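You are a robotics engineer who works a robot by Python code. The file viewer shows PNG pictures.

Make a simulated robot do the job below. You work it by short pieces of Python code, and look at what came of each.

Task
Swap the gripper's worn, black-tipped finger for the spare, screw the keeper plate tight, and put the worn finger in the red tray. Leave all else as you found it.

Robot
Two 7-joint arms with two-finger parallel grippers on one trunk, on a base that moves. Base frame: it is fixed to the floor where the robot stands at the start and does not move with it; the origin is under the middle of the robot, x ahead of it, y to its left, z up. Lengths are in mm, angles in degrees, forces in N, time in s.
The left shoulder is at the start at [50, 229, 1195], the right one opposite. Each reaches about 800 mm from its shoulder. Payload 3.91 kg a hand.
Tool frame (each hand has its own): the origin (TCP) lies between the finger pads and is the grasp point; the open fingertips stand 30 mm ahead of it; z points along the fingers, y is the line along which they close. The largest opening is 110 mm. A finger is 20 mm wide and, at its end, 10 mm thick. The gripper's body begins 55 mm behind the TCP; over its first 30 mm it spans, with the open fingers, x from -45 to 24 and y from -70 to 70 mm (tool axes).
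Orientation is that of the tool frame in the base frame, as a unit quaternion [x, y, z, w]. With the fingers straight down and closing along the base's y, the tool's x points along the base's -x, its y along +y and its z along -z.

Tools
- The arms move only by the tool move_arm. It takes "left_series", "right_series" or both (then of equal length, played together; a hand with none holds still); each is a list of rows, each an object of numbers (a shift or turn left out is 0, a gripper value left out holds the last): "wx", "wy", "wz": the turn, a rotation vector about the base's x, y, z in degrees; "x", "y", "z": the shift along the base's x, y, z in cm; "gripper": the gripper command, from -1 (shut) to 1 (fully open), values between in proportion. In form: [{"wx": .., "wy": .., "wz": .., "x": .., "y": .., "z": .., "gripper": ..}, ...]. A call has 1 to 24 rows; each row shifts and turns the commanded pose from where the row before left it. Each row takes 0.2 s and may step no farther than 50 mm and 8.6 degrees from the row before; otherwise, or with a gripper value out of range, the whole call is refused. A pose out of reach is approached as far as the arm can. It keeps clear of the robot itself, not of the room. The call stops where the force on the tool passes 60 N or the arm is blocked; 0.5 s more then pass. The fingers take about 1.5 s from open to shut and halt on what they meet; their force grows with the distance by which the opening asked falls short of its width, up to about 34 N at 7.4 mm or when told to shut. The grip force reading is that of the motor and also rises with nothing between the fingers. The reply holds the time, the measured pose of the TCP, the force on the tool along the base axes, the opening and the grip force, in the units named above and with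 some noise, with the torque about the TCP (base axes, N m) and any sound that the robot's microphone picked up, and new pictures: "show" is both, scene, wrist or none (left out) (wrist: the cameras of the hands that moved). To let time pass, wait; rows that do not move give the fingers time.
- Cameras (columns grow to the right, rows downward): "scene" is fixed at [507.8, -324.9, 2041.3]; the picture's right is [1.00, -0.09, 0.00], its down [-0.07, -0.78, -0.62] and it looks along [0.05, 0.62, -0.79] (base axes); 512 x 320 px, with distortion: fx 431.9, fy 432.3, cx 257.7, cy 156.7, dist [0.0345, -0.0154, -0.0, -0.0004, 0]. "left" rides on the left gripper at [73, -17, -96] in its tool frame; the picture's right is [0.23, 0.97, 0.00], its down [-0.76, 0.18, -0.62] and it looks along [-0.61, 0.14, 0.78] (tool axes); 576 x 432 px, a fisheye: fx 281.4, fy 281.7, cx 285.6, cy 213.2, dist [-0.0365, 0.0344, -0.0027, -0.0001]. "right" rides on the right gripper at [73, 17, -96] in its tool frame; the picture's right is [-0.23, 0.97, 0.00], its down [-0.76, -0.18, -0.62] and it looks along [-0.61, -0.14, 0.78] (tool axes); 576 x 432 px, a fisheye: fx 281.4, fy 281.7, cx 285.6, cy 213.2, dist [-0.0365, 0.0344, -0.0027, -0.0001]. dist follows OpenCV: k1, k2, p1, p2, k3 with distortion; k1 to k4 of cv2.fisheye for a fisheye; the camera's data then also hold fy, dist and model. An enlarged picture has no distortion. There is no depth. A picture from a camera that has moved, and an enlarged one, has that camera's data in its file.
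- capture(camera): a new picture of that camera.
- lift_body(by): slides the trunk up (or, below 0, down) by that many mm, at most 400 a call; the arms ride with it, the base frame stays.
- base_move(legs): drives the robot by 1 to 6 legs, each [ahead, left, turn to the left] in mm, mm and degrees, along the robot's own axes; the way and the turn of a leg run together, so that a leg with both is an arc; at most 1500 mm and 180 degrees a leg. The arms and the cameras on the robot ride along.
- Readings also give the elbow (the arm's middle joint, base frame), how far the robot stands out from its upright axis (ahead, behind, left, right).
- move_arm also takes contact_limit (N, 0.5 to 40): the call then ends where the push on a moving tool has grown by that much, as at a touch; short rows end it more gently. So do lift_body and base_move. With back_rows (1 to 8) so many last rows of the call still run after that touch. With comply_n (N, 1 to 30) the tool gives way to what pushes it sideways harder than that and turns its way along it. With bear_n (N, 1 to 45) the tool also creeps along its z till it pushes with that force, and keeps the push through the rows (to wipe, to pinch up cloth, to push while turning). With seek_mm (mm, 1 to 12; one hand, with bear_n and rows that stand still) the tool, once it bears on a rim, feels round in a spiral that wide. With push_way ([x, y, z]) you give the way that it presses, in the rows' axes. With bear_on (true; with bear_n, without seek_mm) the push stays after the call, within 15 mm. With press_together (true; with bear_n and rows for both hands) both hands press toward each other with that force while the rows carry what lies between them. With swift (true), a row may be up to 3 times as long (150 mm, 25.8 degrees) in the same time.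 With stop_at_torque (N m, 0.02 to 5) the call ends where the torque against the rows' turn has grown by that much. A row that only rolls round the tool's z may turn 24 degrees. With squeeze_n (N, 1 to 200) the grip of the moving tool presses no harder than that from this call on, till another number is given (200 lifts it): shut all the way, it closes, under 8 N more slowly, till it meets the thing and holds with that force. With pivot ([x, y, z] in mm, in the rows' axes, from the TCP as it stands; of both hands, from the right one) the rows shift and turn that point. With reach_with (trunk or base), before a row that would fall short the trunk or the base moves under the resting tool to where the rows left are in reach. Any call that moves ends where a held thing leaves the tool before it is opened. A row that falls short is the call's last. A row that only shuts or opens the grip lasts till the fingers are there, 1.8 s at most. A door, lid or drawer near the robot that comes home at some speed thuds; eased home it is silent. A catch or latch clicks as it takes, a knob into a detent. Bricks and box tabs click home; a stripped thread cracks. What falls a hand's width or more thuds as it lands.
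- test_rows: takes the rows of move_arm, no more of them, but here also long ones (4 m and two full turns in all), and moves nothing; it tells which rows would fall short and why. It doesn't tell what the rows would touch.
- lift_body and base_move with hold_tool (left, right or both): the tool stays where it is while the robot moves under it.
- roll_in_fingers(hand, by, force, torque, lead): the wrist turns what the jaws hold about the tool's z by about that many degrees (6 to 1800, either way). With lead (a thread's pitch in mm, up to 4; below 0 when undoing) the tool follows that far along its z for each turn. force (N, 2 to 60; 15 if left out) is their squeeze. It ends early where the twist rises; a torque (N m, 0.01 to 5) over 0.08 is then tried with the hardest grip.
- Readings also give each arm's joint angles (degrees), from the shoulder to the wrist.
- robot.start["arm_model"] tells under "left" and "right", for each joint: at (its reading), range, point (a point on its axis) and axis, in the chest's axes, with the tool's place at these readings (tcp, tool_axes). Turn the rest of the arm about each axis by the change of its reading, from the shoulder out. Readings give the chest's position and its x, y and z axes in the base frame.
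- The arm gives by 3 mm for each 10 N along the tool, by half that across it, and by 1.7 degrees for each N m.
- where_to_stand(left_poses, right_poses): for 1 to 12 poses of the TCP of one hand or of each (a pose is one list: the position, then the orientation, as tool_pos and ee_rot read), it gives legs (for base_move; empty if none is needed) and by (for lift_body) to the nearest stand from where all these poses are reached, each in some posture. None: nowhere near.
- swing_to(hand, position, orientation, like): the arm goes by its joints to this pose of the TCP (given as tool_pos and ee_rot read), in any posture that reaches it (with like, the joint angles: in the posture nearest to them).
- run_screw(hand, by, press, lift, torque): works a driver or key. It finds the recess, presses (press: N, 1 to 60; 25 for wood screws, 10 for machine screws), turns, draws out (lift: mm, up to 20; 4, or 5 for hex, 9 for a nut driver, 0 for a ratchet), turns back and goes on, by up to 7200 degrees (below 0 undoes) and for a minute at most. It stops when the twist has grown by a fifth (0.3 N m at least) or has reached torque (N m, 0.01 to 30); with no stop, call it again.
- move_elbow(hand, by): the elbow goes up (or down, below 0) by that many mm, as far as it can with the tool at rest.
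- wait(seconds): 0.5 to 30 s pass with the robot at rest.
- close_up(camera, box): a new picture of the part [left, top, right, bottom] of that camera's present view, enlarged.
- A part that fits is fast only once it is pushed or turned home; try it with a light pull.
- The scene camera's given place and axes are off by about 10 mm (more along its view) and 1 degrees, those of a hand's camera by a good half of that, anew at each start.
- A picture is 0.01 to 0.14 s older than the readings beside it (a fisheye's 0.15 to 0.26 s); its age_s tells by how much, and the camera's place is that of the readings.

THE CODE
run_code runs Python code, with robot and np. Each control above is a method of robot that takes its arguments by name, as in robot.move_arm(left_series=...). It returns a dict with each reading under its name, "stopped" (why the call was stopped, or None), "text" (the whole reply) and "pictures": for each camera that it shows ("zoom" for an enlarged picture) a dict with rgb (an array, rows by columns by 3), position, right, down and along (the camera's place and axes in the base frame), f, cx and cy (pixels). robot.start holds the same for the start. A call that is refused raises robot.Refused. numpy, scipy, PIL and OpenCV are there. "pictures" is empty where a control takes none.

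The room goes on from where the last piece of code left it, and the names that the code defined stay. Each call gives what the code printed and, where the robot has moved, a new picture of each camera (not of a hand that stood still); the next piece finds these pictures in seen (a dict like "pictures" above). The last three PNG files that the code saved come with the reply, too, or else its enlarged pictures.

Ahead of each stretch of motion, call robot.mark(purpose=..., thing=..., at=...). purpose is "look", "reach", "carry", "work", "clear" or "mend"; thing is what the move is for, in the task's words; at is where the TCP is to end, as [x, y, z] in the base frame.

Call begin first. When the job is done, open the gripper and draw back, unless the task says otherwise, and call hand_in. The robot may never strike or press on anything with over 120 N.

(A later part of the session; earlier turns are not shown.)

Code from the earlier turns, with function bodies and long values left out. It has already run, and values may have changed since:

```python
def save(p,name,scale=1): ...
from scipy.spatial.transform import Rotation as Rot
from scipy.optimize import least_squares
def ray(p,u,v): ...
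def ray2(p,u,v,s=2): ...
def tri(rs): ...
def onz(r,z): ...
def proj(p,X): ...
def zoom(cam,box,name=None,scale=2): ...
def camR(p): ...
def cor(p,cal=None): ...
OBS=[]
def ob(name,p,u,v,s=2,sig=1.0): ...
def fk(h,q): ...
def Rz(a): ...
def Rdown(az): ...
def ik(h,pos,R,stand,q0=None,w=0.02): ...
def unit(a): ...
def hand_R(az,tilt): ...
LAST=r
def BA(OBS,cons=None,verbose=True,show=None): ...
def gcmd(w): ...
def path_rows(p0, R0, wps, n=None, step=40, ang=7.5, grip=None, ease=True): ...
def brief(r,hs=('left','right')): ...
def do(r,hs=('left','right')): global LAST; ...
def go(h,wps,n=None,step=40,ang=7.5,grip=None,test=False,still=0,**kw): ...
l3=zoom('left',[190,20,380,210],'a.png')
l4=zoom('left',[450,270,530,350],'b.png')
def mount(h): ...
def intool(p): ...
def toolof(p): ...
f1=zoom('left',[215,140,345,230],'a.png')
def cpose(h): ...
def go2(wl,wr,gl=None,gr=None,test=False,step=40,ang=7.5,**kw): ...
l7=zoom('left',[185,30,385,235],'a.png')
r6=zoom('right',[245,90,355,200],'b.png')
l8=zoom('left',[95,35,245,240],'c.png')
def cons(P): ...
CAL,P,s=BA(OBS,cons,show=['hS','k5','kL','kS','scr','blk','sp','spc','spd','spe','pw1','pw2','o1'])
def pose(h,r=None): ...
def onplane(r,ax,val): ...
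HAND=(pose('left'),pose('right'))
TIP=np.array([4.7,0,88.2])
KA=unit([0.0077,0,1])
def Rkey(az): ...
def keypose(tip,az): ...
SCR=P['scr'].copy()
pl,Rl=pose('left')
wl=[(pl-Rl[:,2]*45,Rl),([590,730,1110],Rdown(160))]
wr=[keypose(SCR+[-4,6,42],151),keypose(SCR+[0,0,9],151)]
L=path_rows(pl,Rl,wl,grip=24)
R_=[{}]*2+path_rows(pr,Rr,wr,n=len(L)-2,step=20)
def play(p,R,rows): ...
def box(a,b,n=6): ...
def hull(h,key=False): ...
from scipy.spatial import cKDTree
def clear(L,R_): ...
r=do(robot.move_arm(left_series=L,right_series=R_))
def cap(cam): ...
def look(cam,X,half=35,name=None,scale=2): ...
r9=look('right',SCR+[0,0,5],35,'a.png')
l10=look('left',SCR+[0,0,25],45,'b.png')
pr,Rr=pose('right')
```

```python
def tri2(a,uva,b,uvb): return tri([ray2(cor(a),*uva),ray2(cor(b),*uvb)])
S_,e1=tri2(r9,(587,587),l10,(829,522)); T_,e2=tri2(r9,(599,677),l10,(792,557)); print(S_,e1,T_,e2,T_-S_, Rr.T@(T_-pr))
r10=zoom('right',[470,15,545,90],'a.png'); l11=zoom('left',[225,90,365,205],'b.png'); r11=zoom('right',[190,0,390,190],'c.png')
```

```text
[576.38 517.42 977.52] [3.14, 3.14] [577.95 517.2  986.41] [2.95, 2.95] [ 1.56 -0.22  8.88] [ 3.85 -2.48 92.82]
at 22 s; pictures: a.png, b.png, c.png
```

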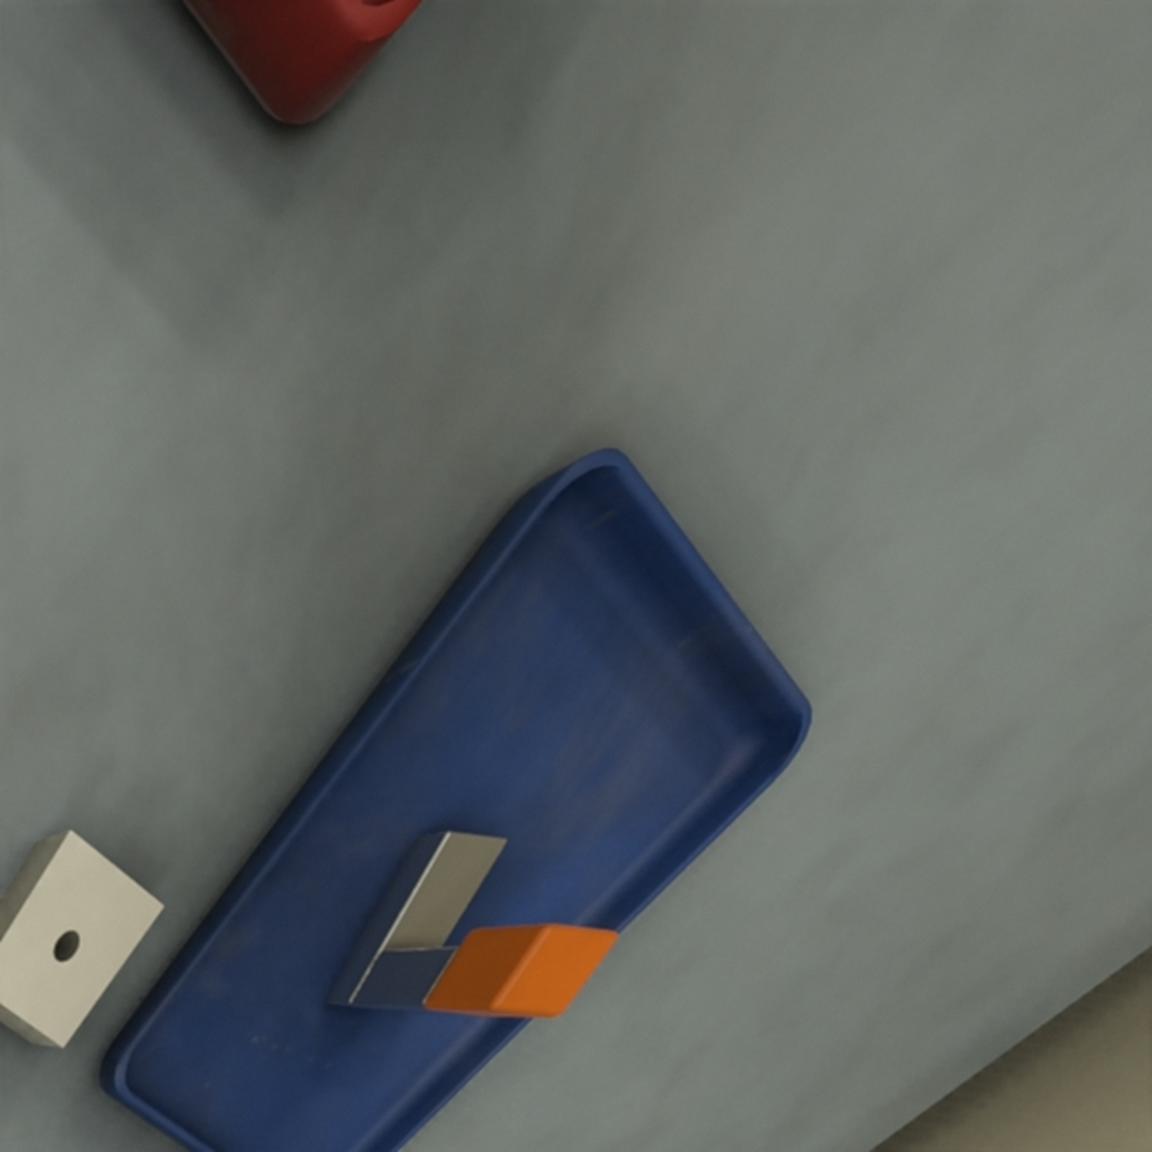

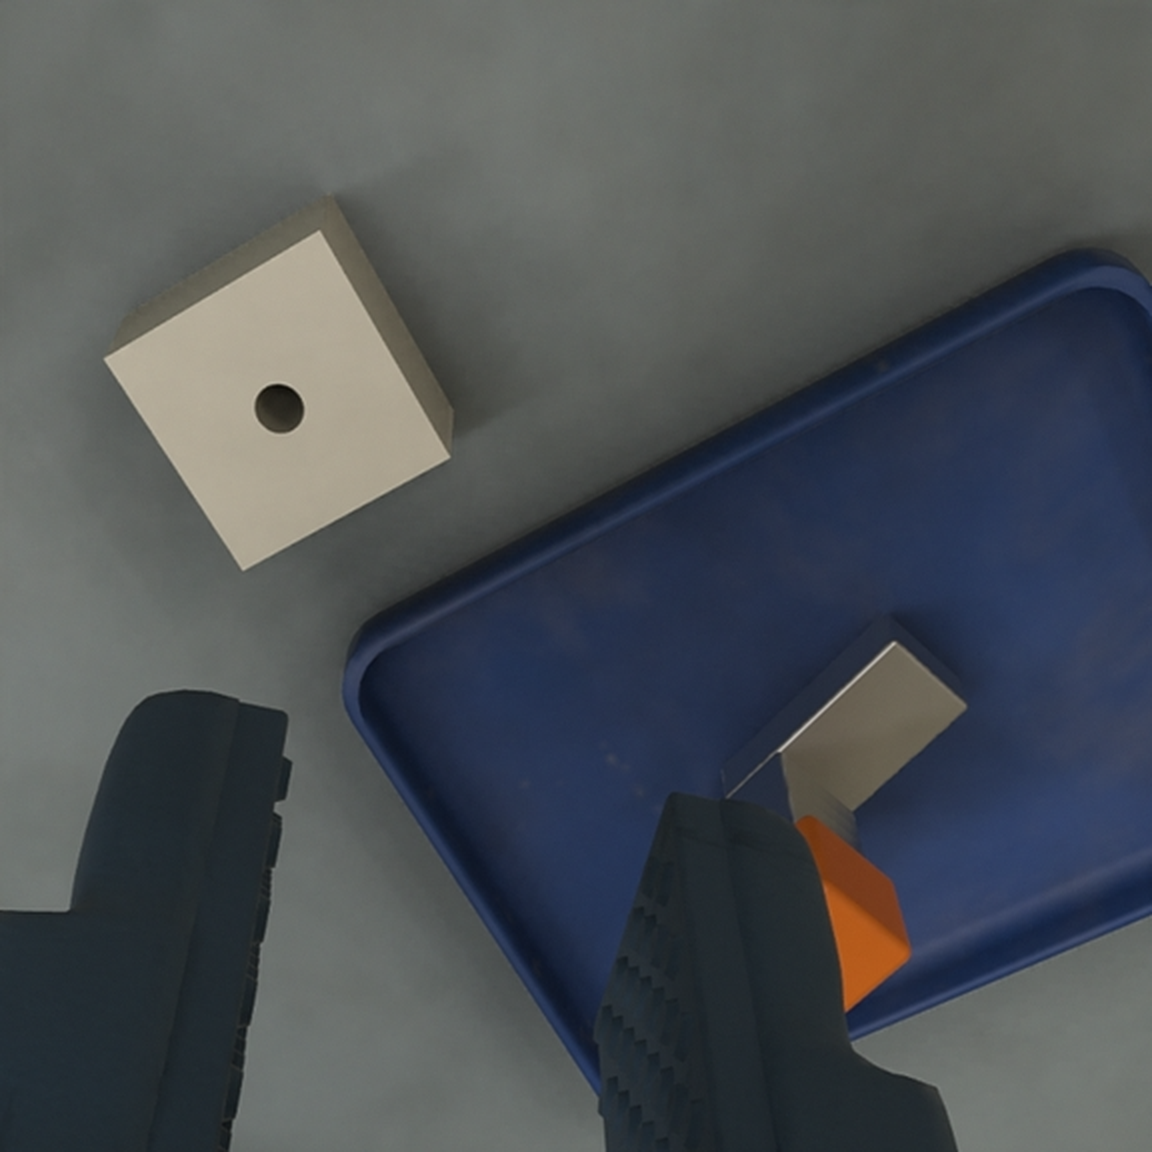

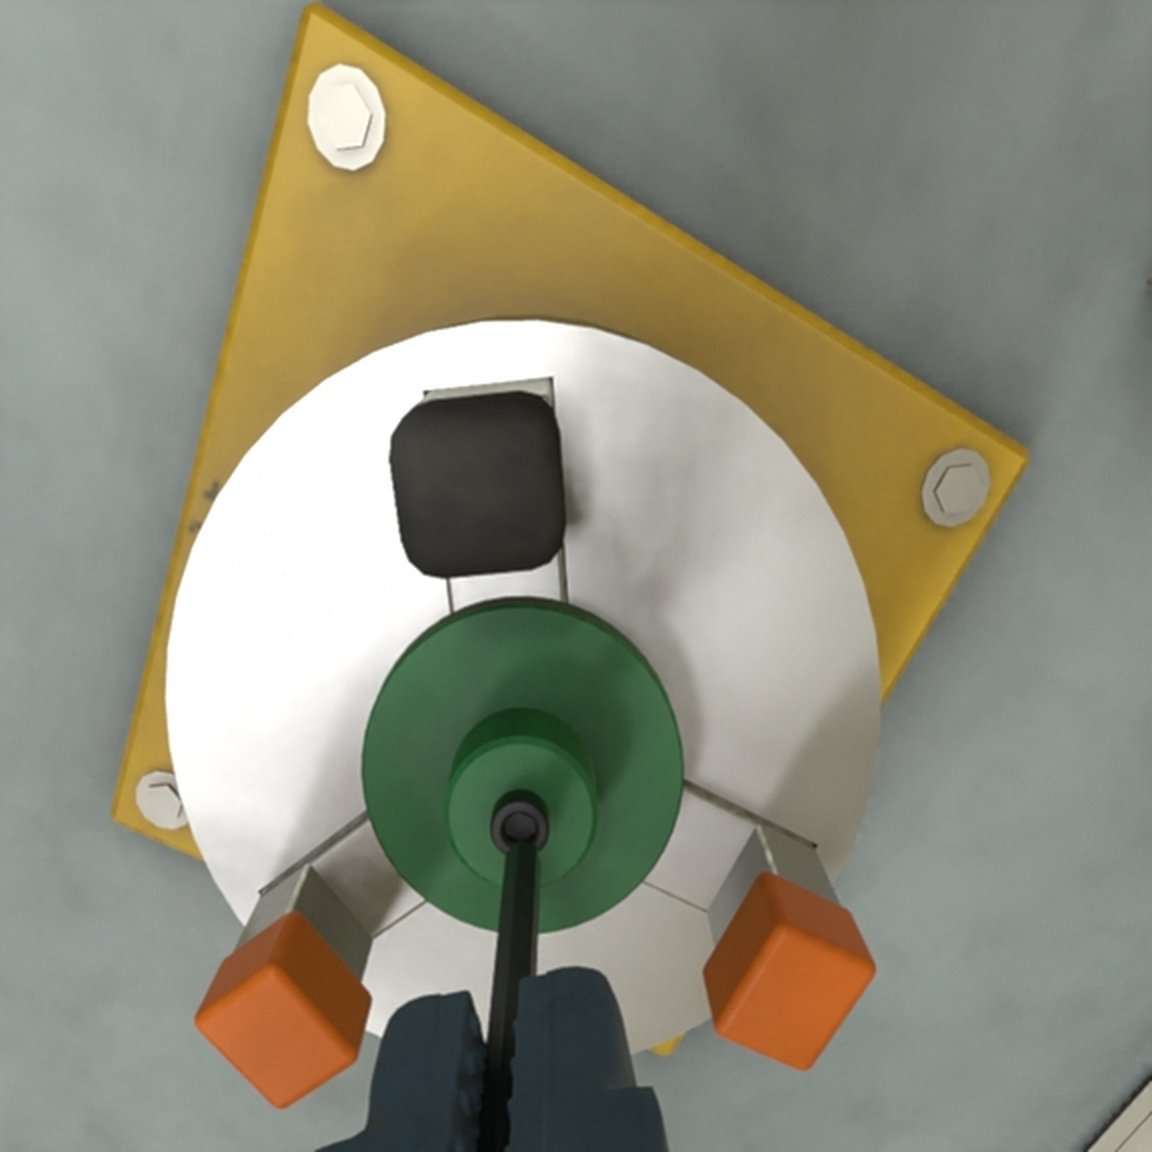

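```python
n0=len(OBS)
ob('scr',r9,587,587);ob('scr',l10,829,522);ob('pw1',l10,944,59,sig=1.5);ob('pw2',l10,1100,142,sig=1.5);ob('pa1',l10,596,373,sig=1.5)
ob('blk',l11,279,409);ob('bc1',l11,104,359);ob('bc2',l11,319,231);ob('bc3',l11,451,458);ob('bc4',l11,242,571);ob('spd',l11,895,642);ob('spe',l11,967,706)
ob('blk',r10,66,946);ob('bc2',r10,71,830);ob('bc3',r10,164,906);ob('bc4',r10,63,1048);ob('spd',r10,448,832);ob('spe',r10,507,839);ob('spc',r10,350,1001);ob('sp',r10,556,970,sig=1.5)
ob('b1',r11,345,116);ob('b4',r11,960,490);ob('pw1',r11,424,391);ob('pw2',r11,553,377);ob('pa1',r11,258,892);ob('pb2',r11,818,845);ob('scr',r11,520,828)
for n,p,u,v,sg in OBS[n0:]: print(n,p['cam'],onz(ray(cor(p),u,v),P[n][2])-P[n])
print([p['position'] for p in (l10,l11,r9,r10,r11)],toolof(l10)[0])
CAL2,P2,s=BA(OBS,cons,show=['scr','blk','sp','spc','spd','spe','pw1','pw2','o1'])
```

```text
scr right [ 0.62 -0.77  0.  ]
scr left [-5.99  4.39  0.  ]
pw1 left [-3.89  5.56  0.  ]
pw2 left [-3.61  5.06  0.  ]
pa1 left [-6.42  5.93  0.  ]
blk left [0.11 1.59 0.  ]
bc1 left [-0.62  1.75  0.  ]
bc2 left [0.3  1.83 0.  ]
bc3 left [0.82 1.41 0.  ]
bc4 left [-0.19  0.98  0.  ]
spd left [2.64 1.48 0.  ]
spe left [2.68 0.73 0.  ]
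blk right [ 0.38 -3.17  0.  ]
bc2 right [ 0.75 -3.45  0.  ]
bc3 right [ 0.4  -3.37  0.  ]
bc4 right [ 0.37 -2.96  0.  ]
spd right [-0.69 -4.03  0.  ]
spe right [-0.85 -4.27  0.  ]
spc right [-1.9  -4.83  0.  ]
sp right [-1.59 -4.15  0.  ]
b1 right [ 1.89 -1.63  0.  ]
b4 right [ 1.64 -1.71  0.  ]
pw1 right [ 1.81 -1.32  0.  ]
pw2 right [ 1.53 -1.59  0.  ]
pa1 right [ 1.09 -0.08  0.  ]
pb2 right [-0.01 -1.77  0.  ]
scr right [ 0.38 -0.5   0.  ]
[array([ 514.7,  738.4, 1203.8]), array([ 514.7,  738.4, 1203.8]), array([ 525.8,  567.9, 1174.6]), array([ 525.8,  567.9, 1174.6]), array([ 525.8,  567.9, 1174.6])] [ 588.85  728.97 1107.9 ]
cost 135.7659285047289
scene [ -0.17  -0.36   0.42  -6.12   2.12 -11.06] [0.13 0.12 0.11 2.37 2.61 2.46]
left [ 0.69 -0.04 -0.2   3.16 -0.79 -0.43] [0.1  0.07 0.07 0.42 0.49 0.47]
right [ 0.26 -0.19 -0.69  3.93  3.16 -1.14] [0.09 0.08 0.07 0.5  0.48 0.47]
blk [625.28 691.37 870.18] [0.48 0.45 0.52]
o1 [ 571.49  470.31 1001.98] [0.51 0.54 0.57]
pw1 [525.01 546.62 946.17] [0.36 0.38 0.49]
pw2 [537.46 563.01 946.16] [0.37 0.38 0.5 ]
scr [577.62 519.52 981.99] [0.37 0.38 0.46]
sp [707.81 772.28 916.32] [0.91 0.84 0.9 ]
spc [706.83 760.23 864.66] [0.7  0.68 0.69]
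spd [678.75 789.74 864.61] [0.6  0.57 0.66]
spe [692.61 802.87 864.65] [0.63 0.59 0.67]
worst [('scr', np.int64(106), np.float64(3.4)), ('b4', np.int64(95), np.float64(2.5)), ('pa1', np.int64(109), np.float64(2.3)), ('pa1', np.int64(93), np.float64(2.2))]
at 22 s; pictures: none, as the robot has not moved
```

```python
def cmp():
    for h in ('left','right'):
        a=pose(h,LAST); b=cpose(h); print(h,a[0],b[0]-a[0],np.degrees(Rot.from_matrix(b[1]@a[1].T).as_rotvec()))
cmp(); print(HAND[0][0],HAND[1][0]); R22=LAST
r=do(robot.wait(seconds=0.6)); cmp()
r12=look('right',SCR+[0,0,5],35,'a.png'); l12=look('left',SCR+[0,0,25],45,'b.png')
```

```text
left [ 591.3  729.2 1109.1] [-2.45 -0.23 -1.2 ] [-0.06  0.04  0.12]
right [ 580.3  517.3 1079.5] [ 1.52  0.05 -0.24] [ 0.02 -0.19  0.04]
[ 500.1   631.59 1076.56] [ 488.24  570.14 1099.78]
t 22.5 stopped None
left [ 591.2  729.1 1109. ] az 159.85 z [-0.0039, 0.0007, -1.0] F [0.8, 0.7, -0.5] M [-0.02, 0.02, 0.01] w 24.4 g 0.0 q [99.0, 43.0, -84.0, 89.0, 97.0, -102.0, 15.0]
right [ 580.2  517.3 1079.8] az 150.57 z [0.0044, 0.0009, -1.0] F [-0.4, -0.4, 0.2] M [-0.02, 0.01, -0.01] w 4.4 g 34.6 q [96.0, 11.0, -85.0, 86.0, -84.0, 97.0, -62.0]
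  > left_mean force: [-0.13, -0.06, -0.51]
  > right_mean force: [-0.03, -0.13, -0.54]
chest [146.2, 407.1, 1195.1]
left [ 591.2  729.1 1109. ] [-1.22  0.58  1.1 ] [-0.04 -0.07 -0.03]
right [ 580.2  517.3 1079.8] [ 1.6   0.14 -0.25] [ 0.02 -0.17  0.03]
at 23 s; pictures: scene, a.png, b.png
```

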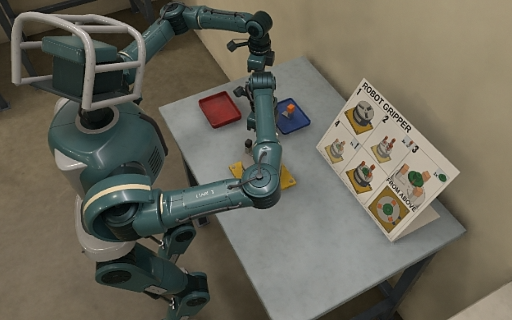

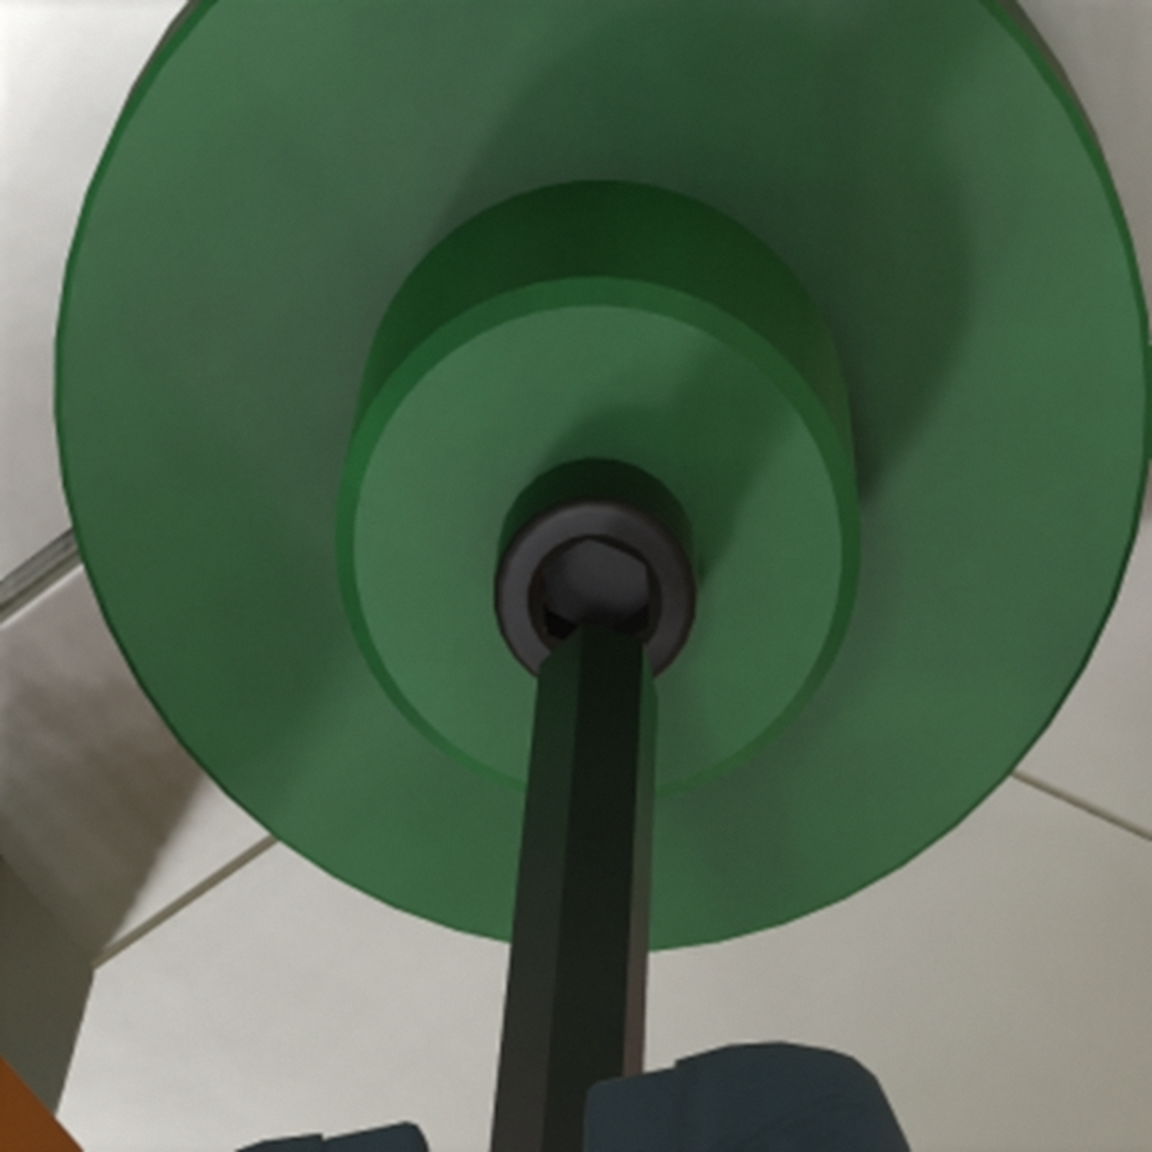

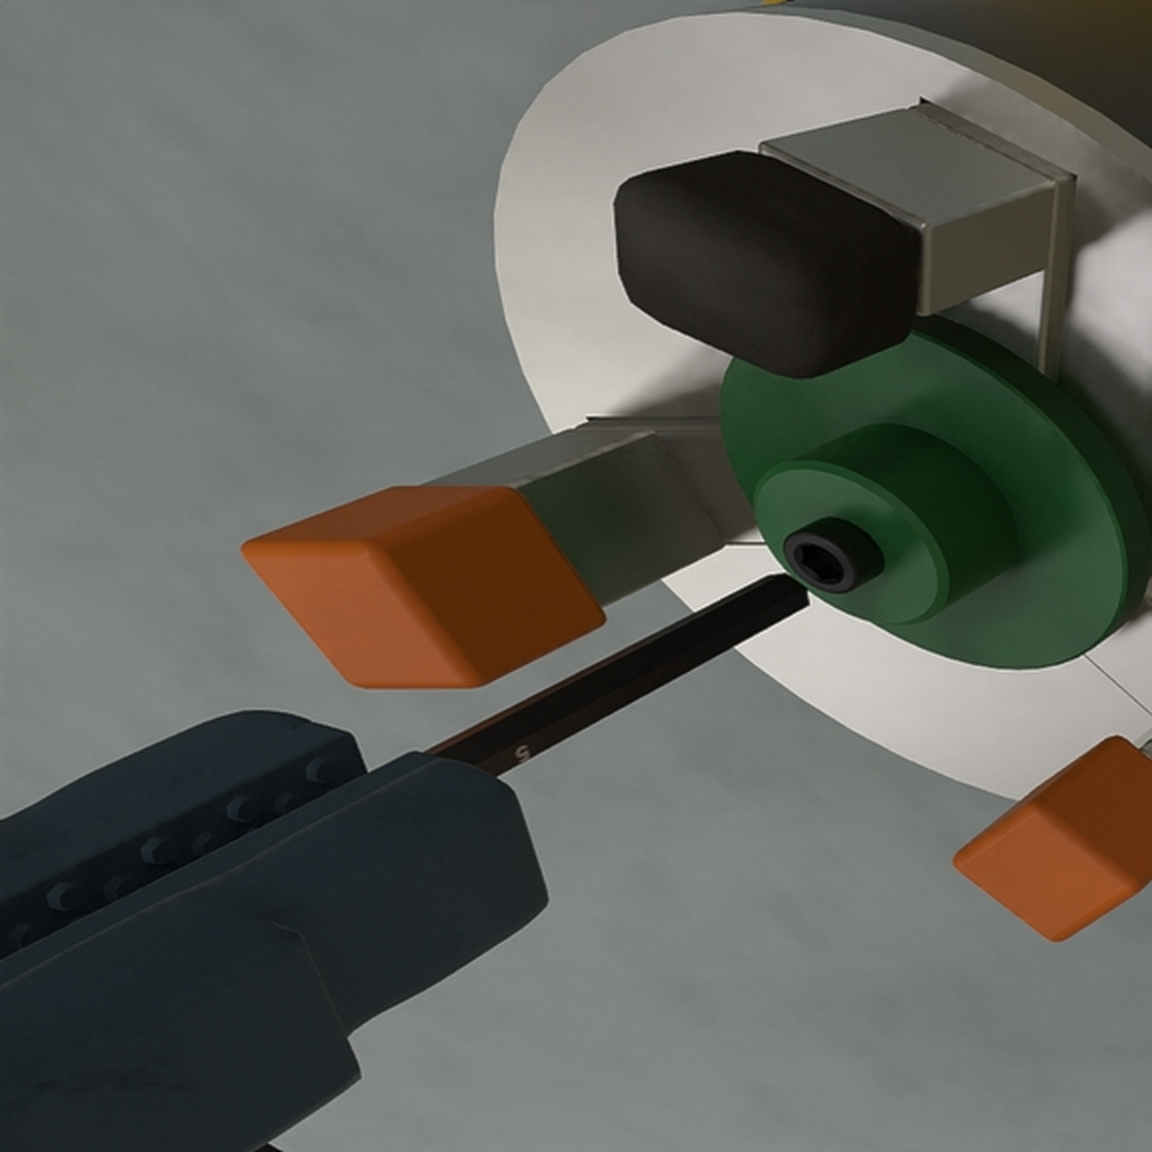

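```python
for p in (l3,l4,f1,l7,l8,r6,l10,l11,r9,r10,r11): p['loose']=True
def BA(OBS,cons=None,verbose=True,show=None):
    names=sorted({o[0] for o in OBS}); cams=['scene','left','right']
    pics=[]
    for o in OBS:
        if not any(o[1] is p for p in pics): pics.append(o[1])
    grp=[];gi=[]
    for p in pics:
        for i,g in enumerate(grp):
            if g['cam']==p['cam'] and g.get('loose')==p.get('loose') and np.linalg.norm(g['position']-p['position'])<.3 and np.linalg.norm(g['along']-p['along'])<.001: gi.append(i);break
        else: gi.append(len(grp)); grp.append(p)
    SG=np.array([[.01]*6 if (g['cam']=='scene' or g['position'][2]<0) else ([.6]*3+[3]*3 if g.get('loose') else [.1]*3+[.9]*3) for g in grp])
    X0=[]
    for n in names:
        rs=[ray(cor(o[1]),o[2],o[3]) for o in OBS if o[0]==n]
        X0.append(P[n] if n in P else (tri(rs)[0] if np.ptp([r[0] for r in rs],axis=0).max()>20 else onz(rs[0],945)))
    pi=np.array([[i for i,p in enumerate(pics) if p is o[1]][0] for o in OBS]); ni=np.array([names.index(o[0]) for o in OBS])
    ci=np.array([cams.index(o[1]['cam']) for o in OBS]); g=np.array(gi)[pi]
    R=np.array([camR(o[1]) for o in OBS]); T=np.array([o[1]['position'] for o in OBS])
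    dd=np.array([camR(o[1]).T@ray(o[1],o[2],o[3])[1] for o in OBS]); uv=dd[:,:2]/dd[:,2:]
    W=np.array([o[1]['f']/o[4] for o in OBS]); nG=len(grp); X0=np.array(X0)
    x0=np.concatenate([CAL[c] for c in cams]+[np.zeros(6*nG),X0.ravel()])
    def f(x):
        cal=x[:18].reshape(3,6); nu=x[18:18+6*nG].reshape(-1,6); X=x[18+6*nG:].reshape(-1,3)
        d=cal[ci]+nu[g]
        c=np.einsum('nji,nj->ni',R,X[ni]-T)-d[:,3:]
        c=Rot.from_rotvec(np.radians(d[:,:3])).inv().apply(c)
        r=[((c[:,:2]/c[:,2:]-uv)*W[:,None]).ravel(),cal[0]/[.6,.6,.6,6,6,12],(cal[1:]/[.35,.35,.35,3.5,3.5,5]).ravel(),(nu/SG).ravel(),((X-X0)/300).ravel()]
        if cons: r.append(cons(dict(zip(names,X))))
        return np.concatenate(r)
    s=least_squares(f,x0,x_scale='jac'); x=s.x
    cal={c:x[6*i:6*i+6] for i,c in enumerate(cams)}; Pn=dict(zip(names,x[18+6*nG:].reshape(-1,3)))
    sd=np.sqrt(np.diag(np.linalg.inv(s.jac.T@s.jac)))
    if verbose:
        print('cost',s.cost)
        for i,c in enumerate(cams): print(c,cal[c],sd[6*i:6*i+6])
        for i,n in enumerate(names):
            if show is None or n in show: print(n,Pn[n],sd[18+6*nG+3*i:][:3])
        e=np.linalg.norm(s.fun[:2*len(OBS)].reshape(-1,2),axis=1); print('worst',[(OBS[i][0],int(i),round(float(e[i]),1)) for i in np.argsort(-e)[:4]])
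    return cal,Pn,s
ob('scr',r12,595,598);ob('scr',l12,819,561);ob('pw1',l12,920,97,sig=1.5);ob('pw2',l12,1077,176,sig=1.5);ob('pa1',l12,586,417,sig=1.5)
ob('tip1',r12,599,677,sig=2);ob('tip1',l12,789,590,sig=1.5)
CAL,P,s=BA(OBS,cons,show=['scr','tip1','blk','sp','spc','spd','spe','pw1','pw2','o1'])
print(P['tip1']-P['scr'])
S_,e1=tri2(r12,(595,598),l12,(819,561)); T_,e2=tri2(r12,(599,677),l12,(789,590)); print(S_,e1,T_,e2,T_-S_)
print(onz(ray2(cor(intool(r12)),599,677),88.2))
def pose(h,r=None):
    r=r or LAST; return np.array(r[h+'_tool_pos'],float),Rot.from_quat(r[h+'_ee_rot']).as_matrix()
pr,Rr=pose('right'); print(pr+Rr@TIP-P['scr'])
```

```text
cost 35.96613479809187
scene [-0.08 -0.44  0.34 -4.55  3.47 -5.03] [0.11 0.11 0.11 2.71 2.66 2.81]
left [ 0.33 -0.15  0.09  3.35 -2.06 -0.57] [0.14 0.11 0.1  0.33 0.4  0.53]
right [ 0.3  -0.05 -0.69  4.29  3.33  0.16] [0.13 0.11 0.08 0.35 0.36 0.34]
blk [624.52 691.04 871.78] [0.72 0.66 0.67]
o1 [ 570.97  470.61 1003.  ] [0.64 0.65 0.7 ]
pw1 [525.15 546.53 947.58] [0.52 0.5  0.62]
pw2 [537.57 562.89 947.58] [0.53 0.5  0.62]
scr [577.62 519.49 983.16] [0.54 0.51 0.58]
sp [706.67 772.11 917.66] [1.12 1.11 1.11]
spc [705.76 759.96 866.3 ] [0.96 0.97 0.97]
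spd [677.31 789.27 866.25] [0.89 0.91 0.95]
spe [690.99 802.35 866.28] [0.93 0.95 0.97]
tip1 [578.94 518.77 989.68] [0.59 0.62 0.95]
worst [('b4', 126, 1.6), ('spc', 32, 1.6), ('TLe', 70, 1.2), ('scr', 14, 1.2)]
[ 1.32 -0.72  6.52]
[577.78 519.94 985.19] [0.99, 0.99] [579.18 519.26 991.78] [0.79, 0.79] [ 1.4  -0.68  6.59]
[ 2.8   0.22 88.2 ]
[-1.13  0.2   8.42]
at 23 s; pictures: none, as the robot has not moved
```

```python
TIP=np.array([3.4,0.2,88.4])
def shift(h,d,n=1,still=2,**kw):
    d=np.array(d,float)/10/n
    return do(robot.move_arm(**{h+'_series':[dict(x=d[0],y=d[1],z=d[2]) for _ in range(n)]+[{} for _ in range(still)]},**kw),(h,))
robot.mark(purpose='work',thing='keeper plate screw',at=(pr+[-1.3,0.7,-10]).tolist())
r=shift('right',[-1.35,0.7,-4.5],2)
r13=look('right',SCR+[0,0,5],35,'a.png'); l13=look('left',SCR+[0,0,5],15,'b.png')
```

```text
t 23.4 stopped None
right [ 578.7  517.8 1074.4] az 150.57 z [0.0044, 0.0009, -1.0] F [0.3, 0.3, -0.5] M [0.04, 0.01, -0.02] w 4.4 g 33.7 q [96.0, 10.0, -85.0, 86.0, -85.0, 96.0, -62.0]
  > left_mean force: [0.21, 0.38, 0.11]
  > right_mean force: [0.25, 0.25, -0.09]
  > right joints allow a turn about the tool's z of: [270.0, -110.0]
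chest [146.2, 407.1, 1195.1]
at 23 s; pictures: scene, right, a.png, b.png
```

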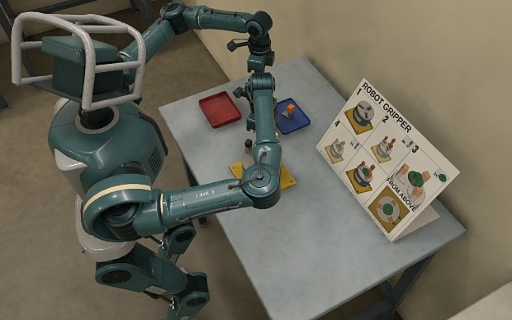

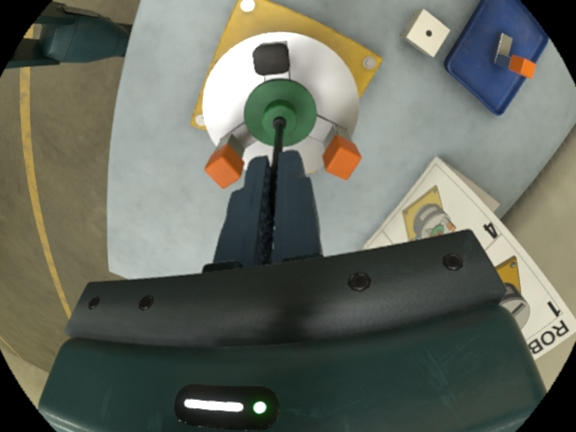

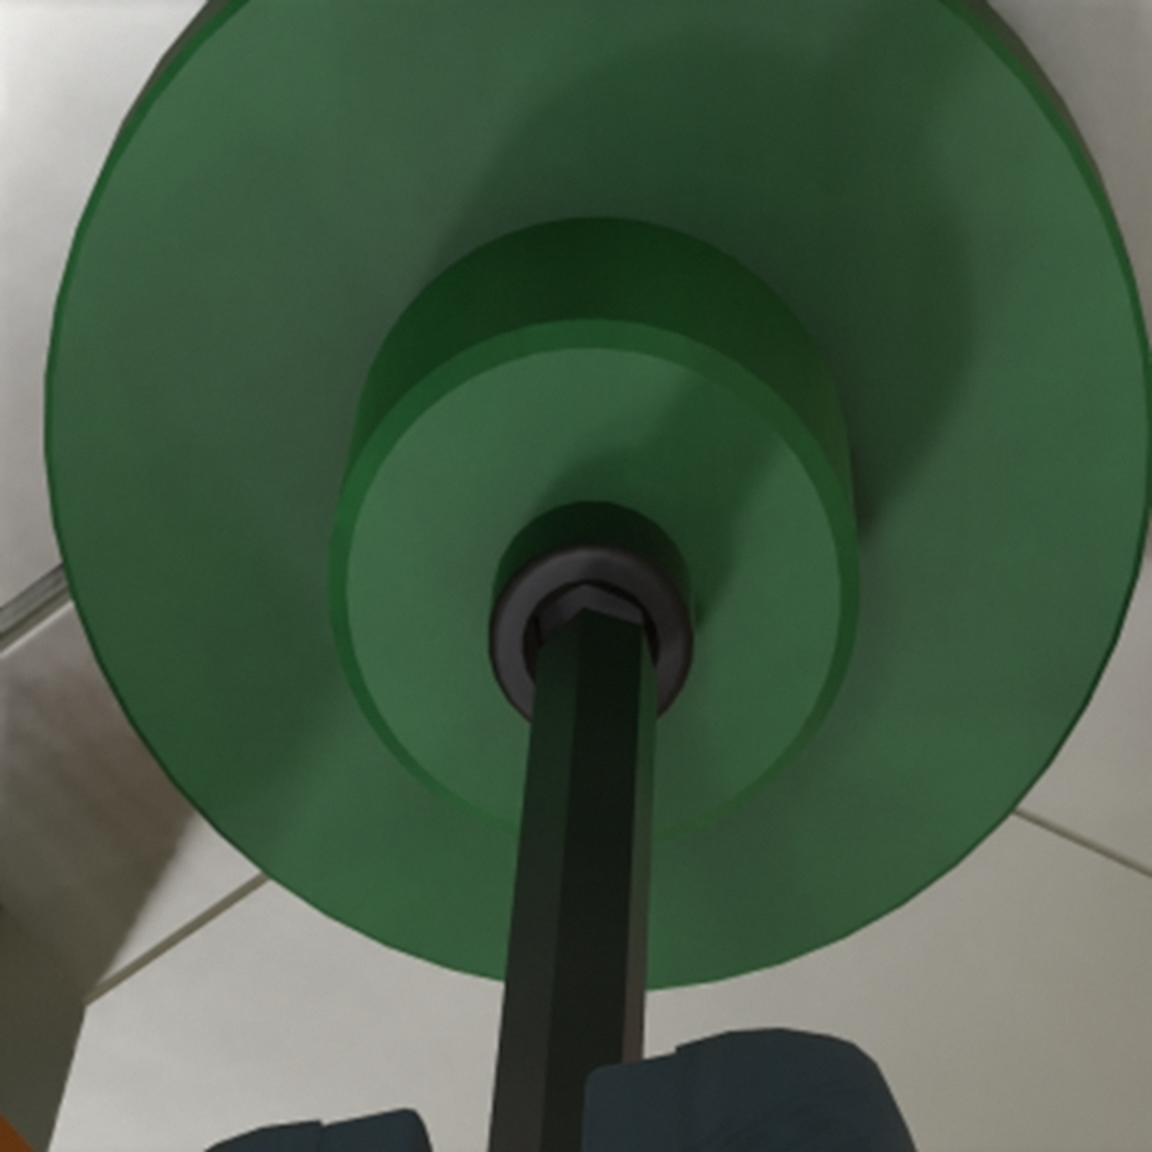

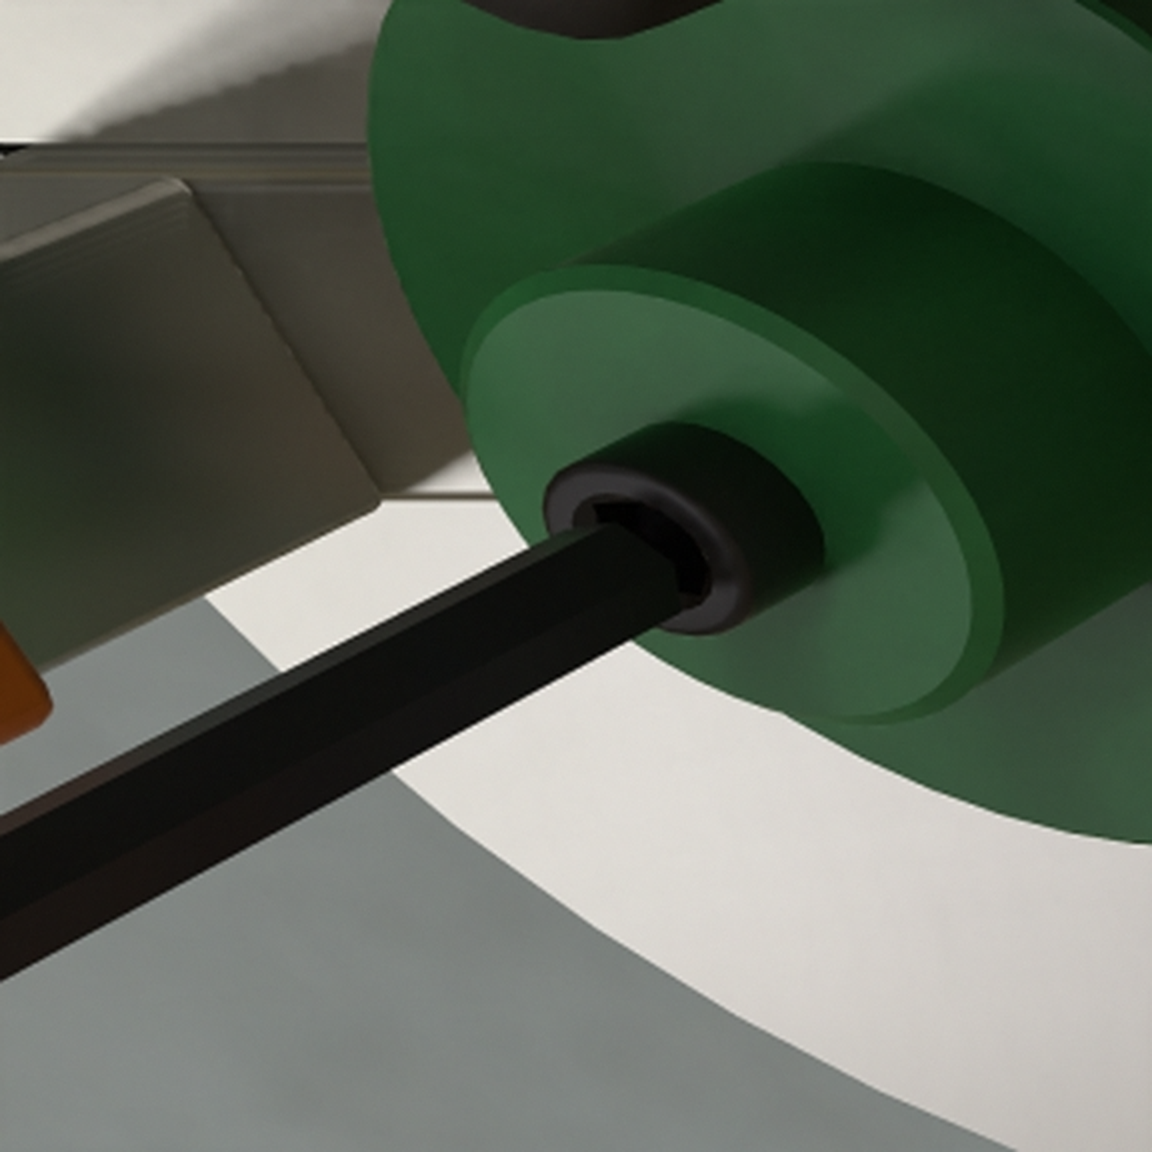

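```python
S_,e1=tri2(r13,(591,645),l13,(642,551)); T_,e2=tri2(r13,(599,662),l13,(626,565)); d=T_-S_; print(d,e1,e2)
rows=[dict(x=-d[0]/10,y=-d[1]/10,z=-0.04,wz=0.4)]+[dict(z=-0.08)]*10
r=do(robot.move_arm(right_series=rows,contact_limit=5),('right',))
r14=look('right',SCR+[0,0,5],35,'a.png'); l14=look('left',SCR+[0,0,5],15,'b.png')
```

```text
[0.3  0.16 1.58] [1.22, 1.22] [1.36, 1.36]
t 25.9 stopped stopped in row 10 (right hand): the force on the tool changed by as much as was asked; the commanded pose now lies on the row's line, as far along as the tool got
right [ 578.9  517.2 1071.6] az 151.15 z [0.0068, 0.0024, -1.0] F [0.1, 0.9, 0.5] M [-0.02, -0.04, 0.01] w 4.4 g 33.9 q [96.0, 11.0, -85.0, 87.0, -85.0, 96.0, -62.0]
  > right joints allow a turn about the tool's z of: [270.0, -110.0]
chest [146.1, 407.1, 1195.0]
at 26 s; pictures: scene, right, a.png, b.png
```

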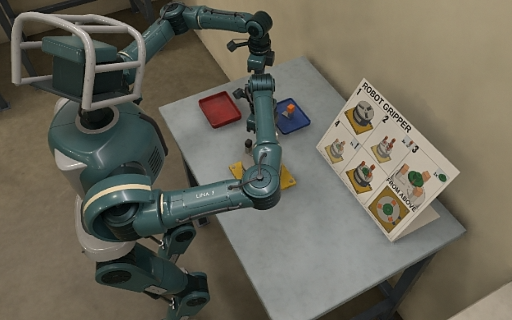

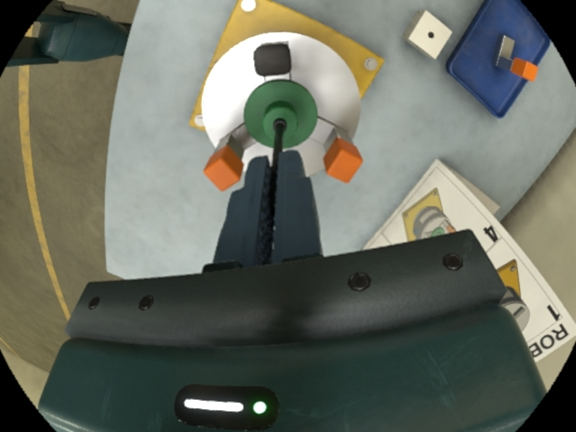

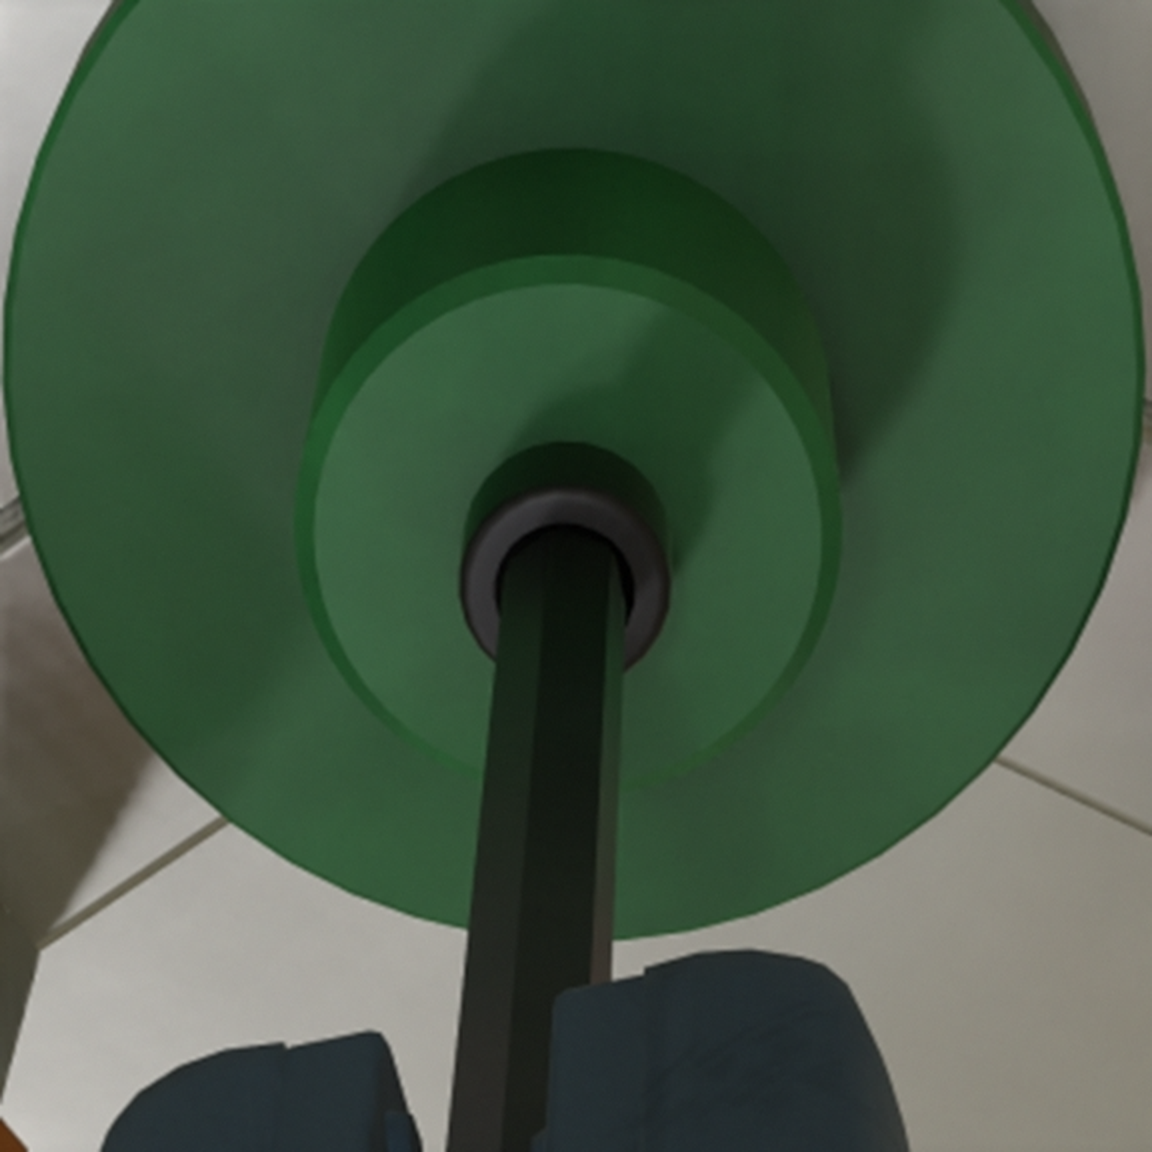

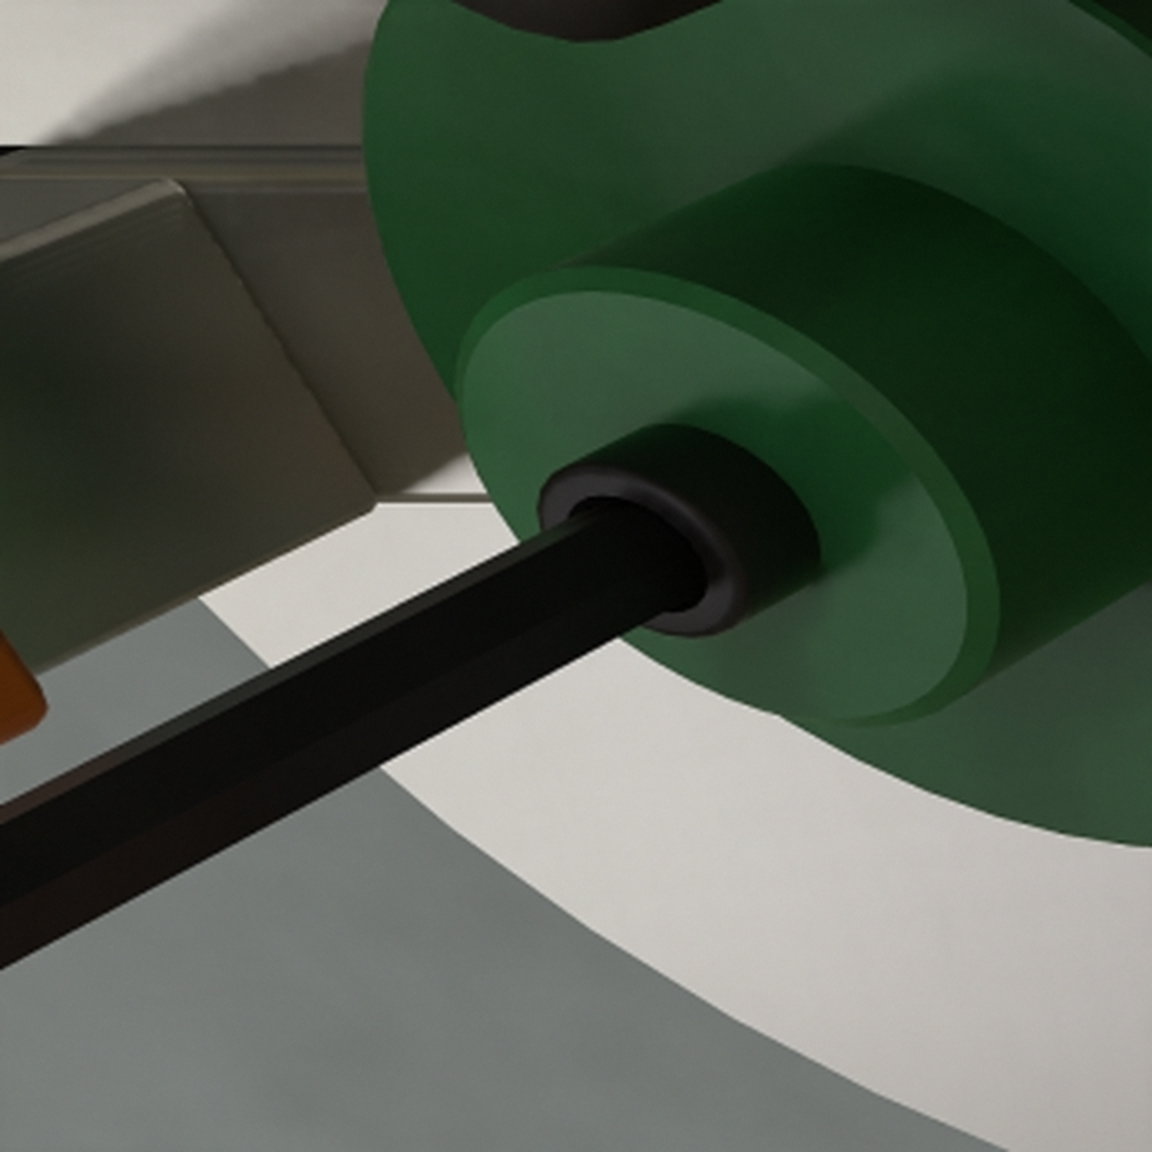

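```python
def turnkey(deg,per=3,pre=0,post=2,**kw):
    pr,Rr=pose('right'); n=int(np.ceil(abs(deg)/per))
    rows=[{} for _ in range(pre)]+[dict(wz=deg/n) for _ in range(n)]+[{} for _ in range(post)]
    return do(robot.move_arm(right_series=rows,pivot=(Rr@TIP).tolist(),**kw),('right',))
r=turnkey(12,pre=3,bear_n=8)
r14=look('right',SCR+[0,0,5],35,'a.png'); l14=look('left',SCR+[0,0,25],45,'b.png')
```

```text
t 27.9 stopped None
right [ 578.7  519.  1070.4] az 162.87 z [0.0076, -0.0032, -1.0] F [1.5, -0.6, 6.9] M [-0.12, -0.05, -0.03] w 4.4 g 34.5 q [96.0, 10.0, -85.0, 86.0, -85.0, 96.0, -74.0]
  > left_mean force: [0.35, 0.19, 0.16]
  > right_mean force: [1.05, -1.31, 7.91]
  > right joints allow a turn about the tool's z of: [250.0, -90.0]
chest [145.7, 406.7, 1195.1]
at 28 s; pictures: scene, right, a.png, b.png
```

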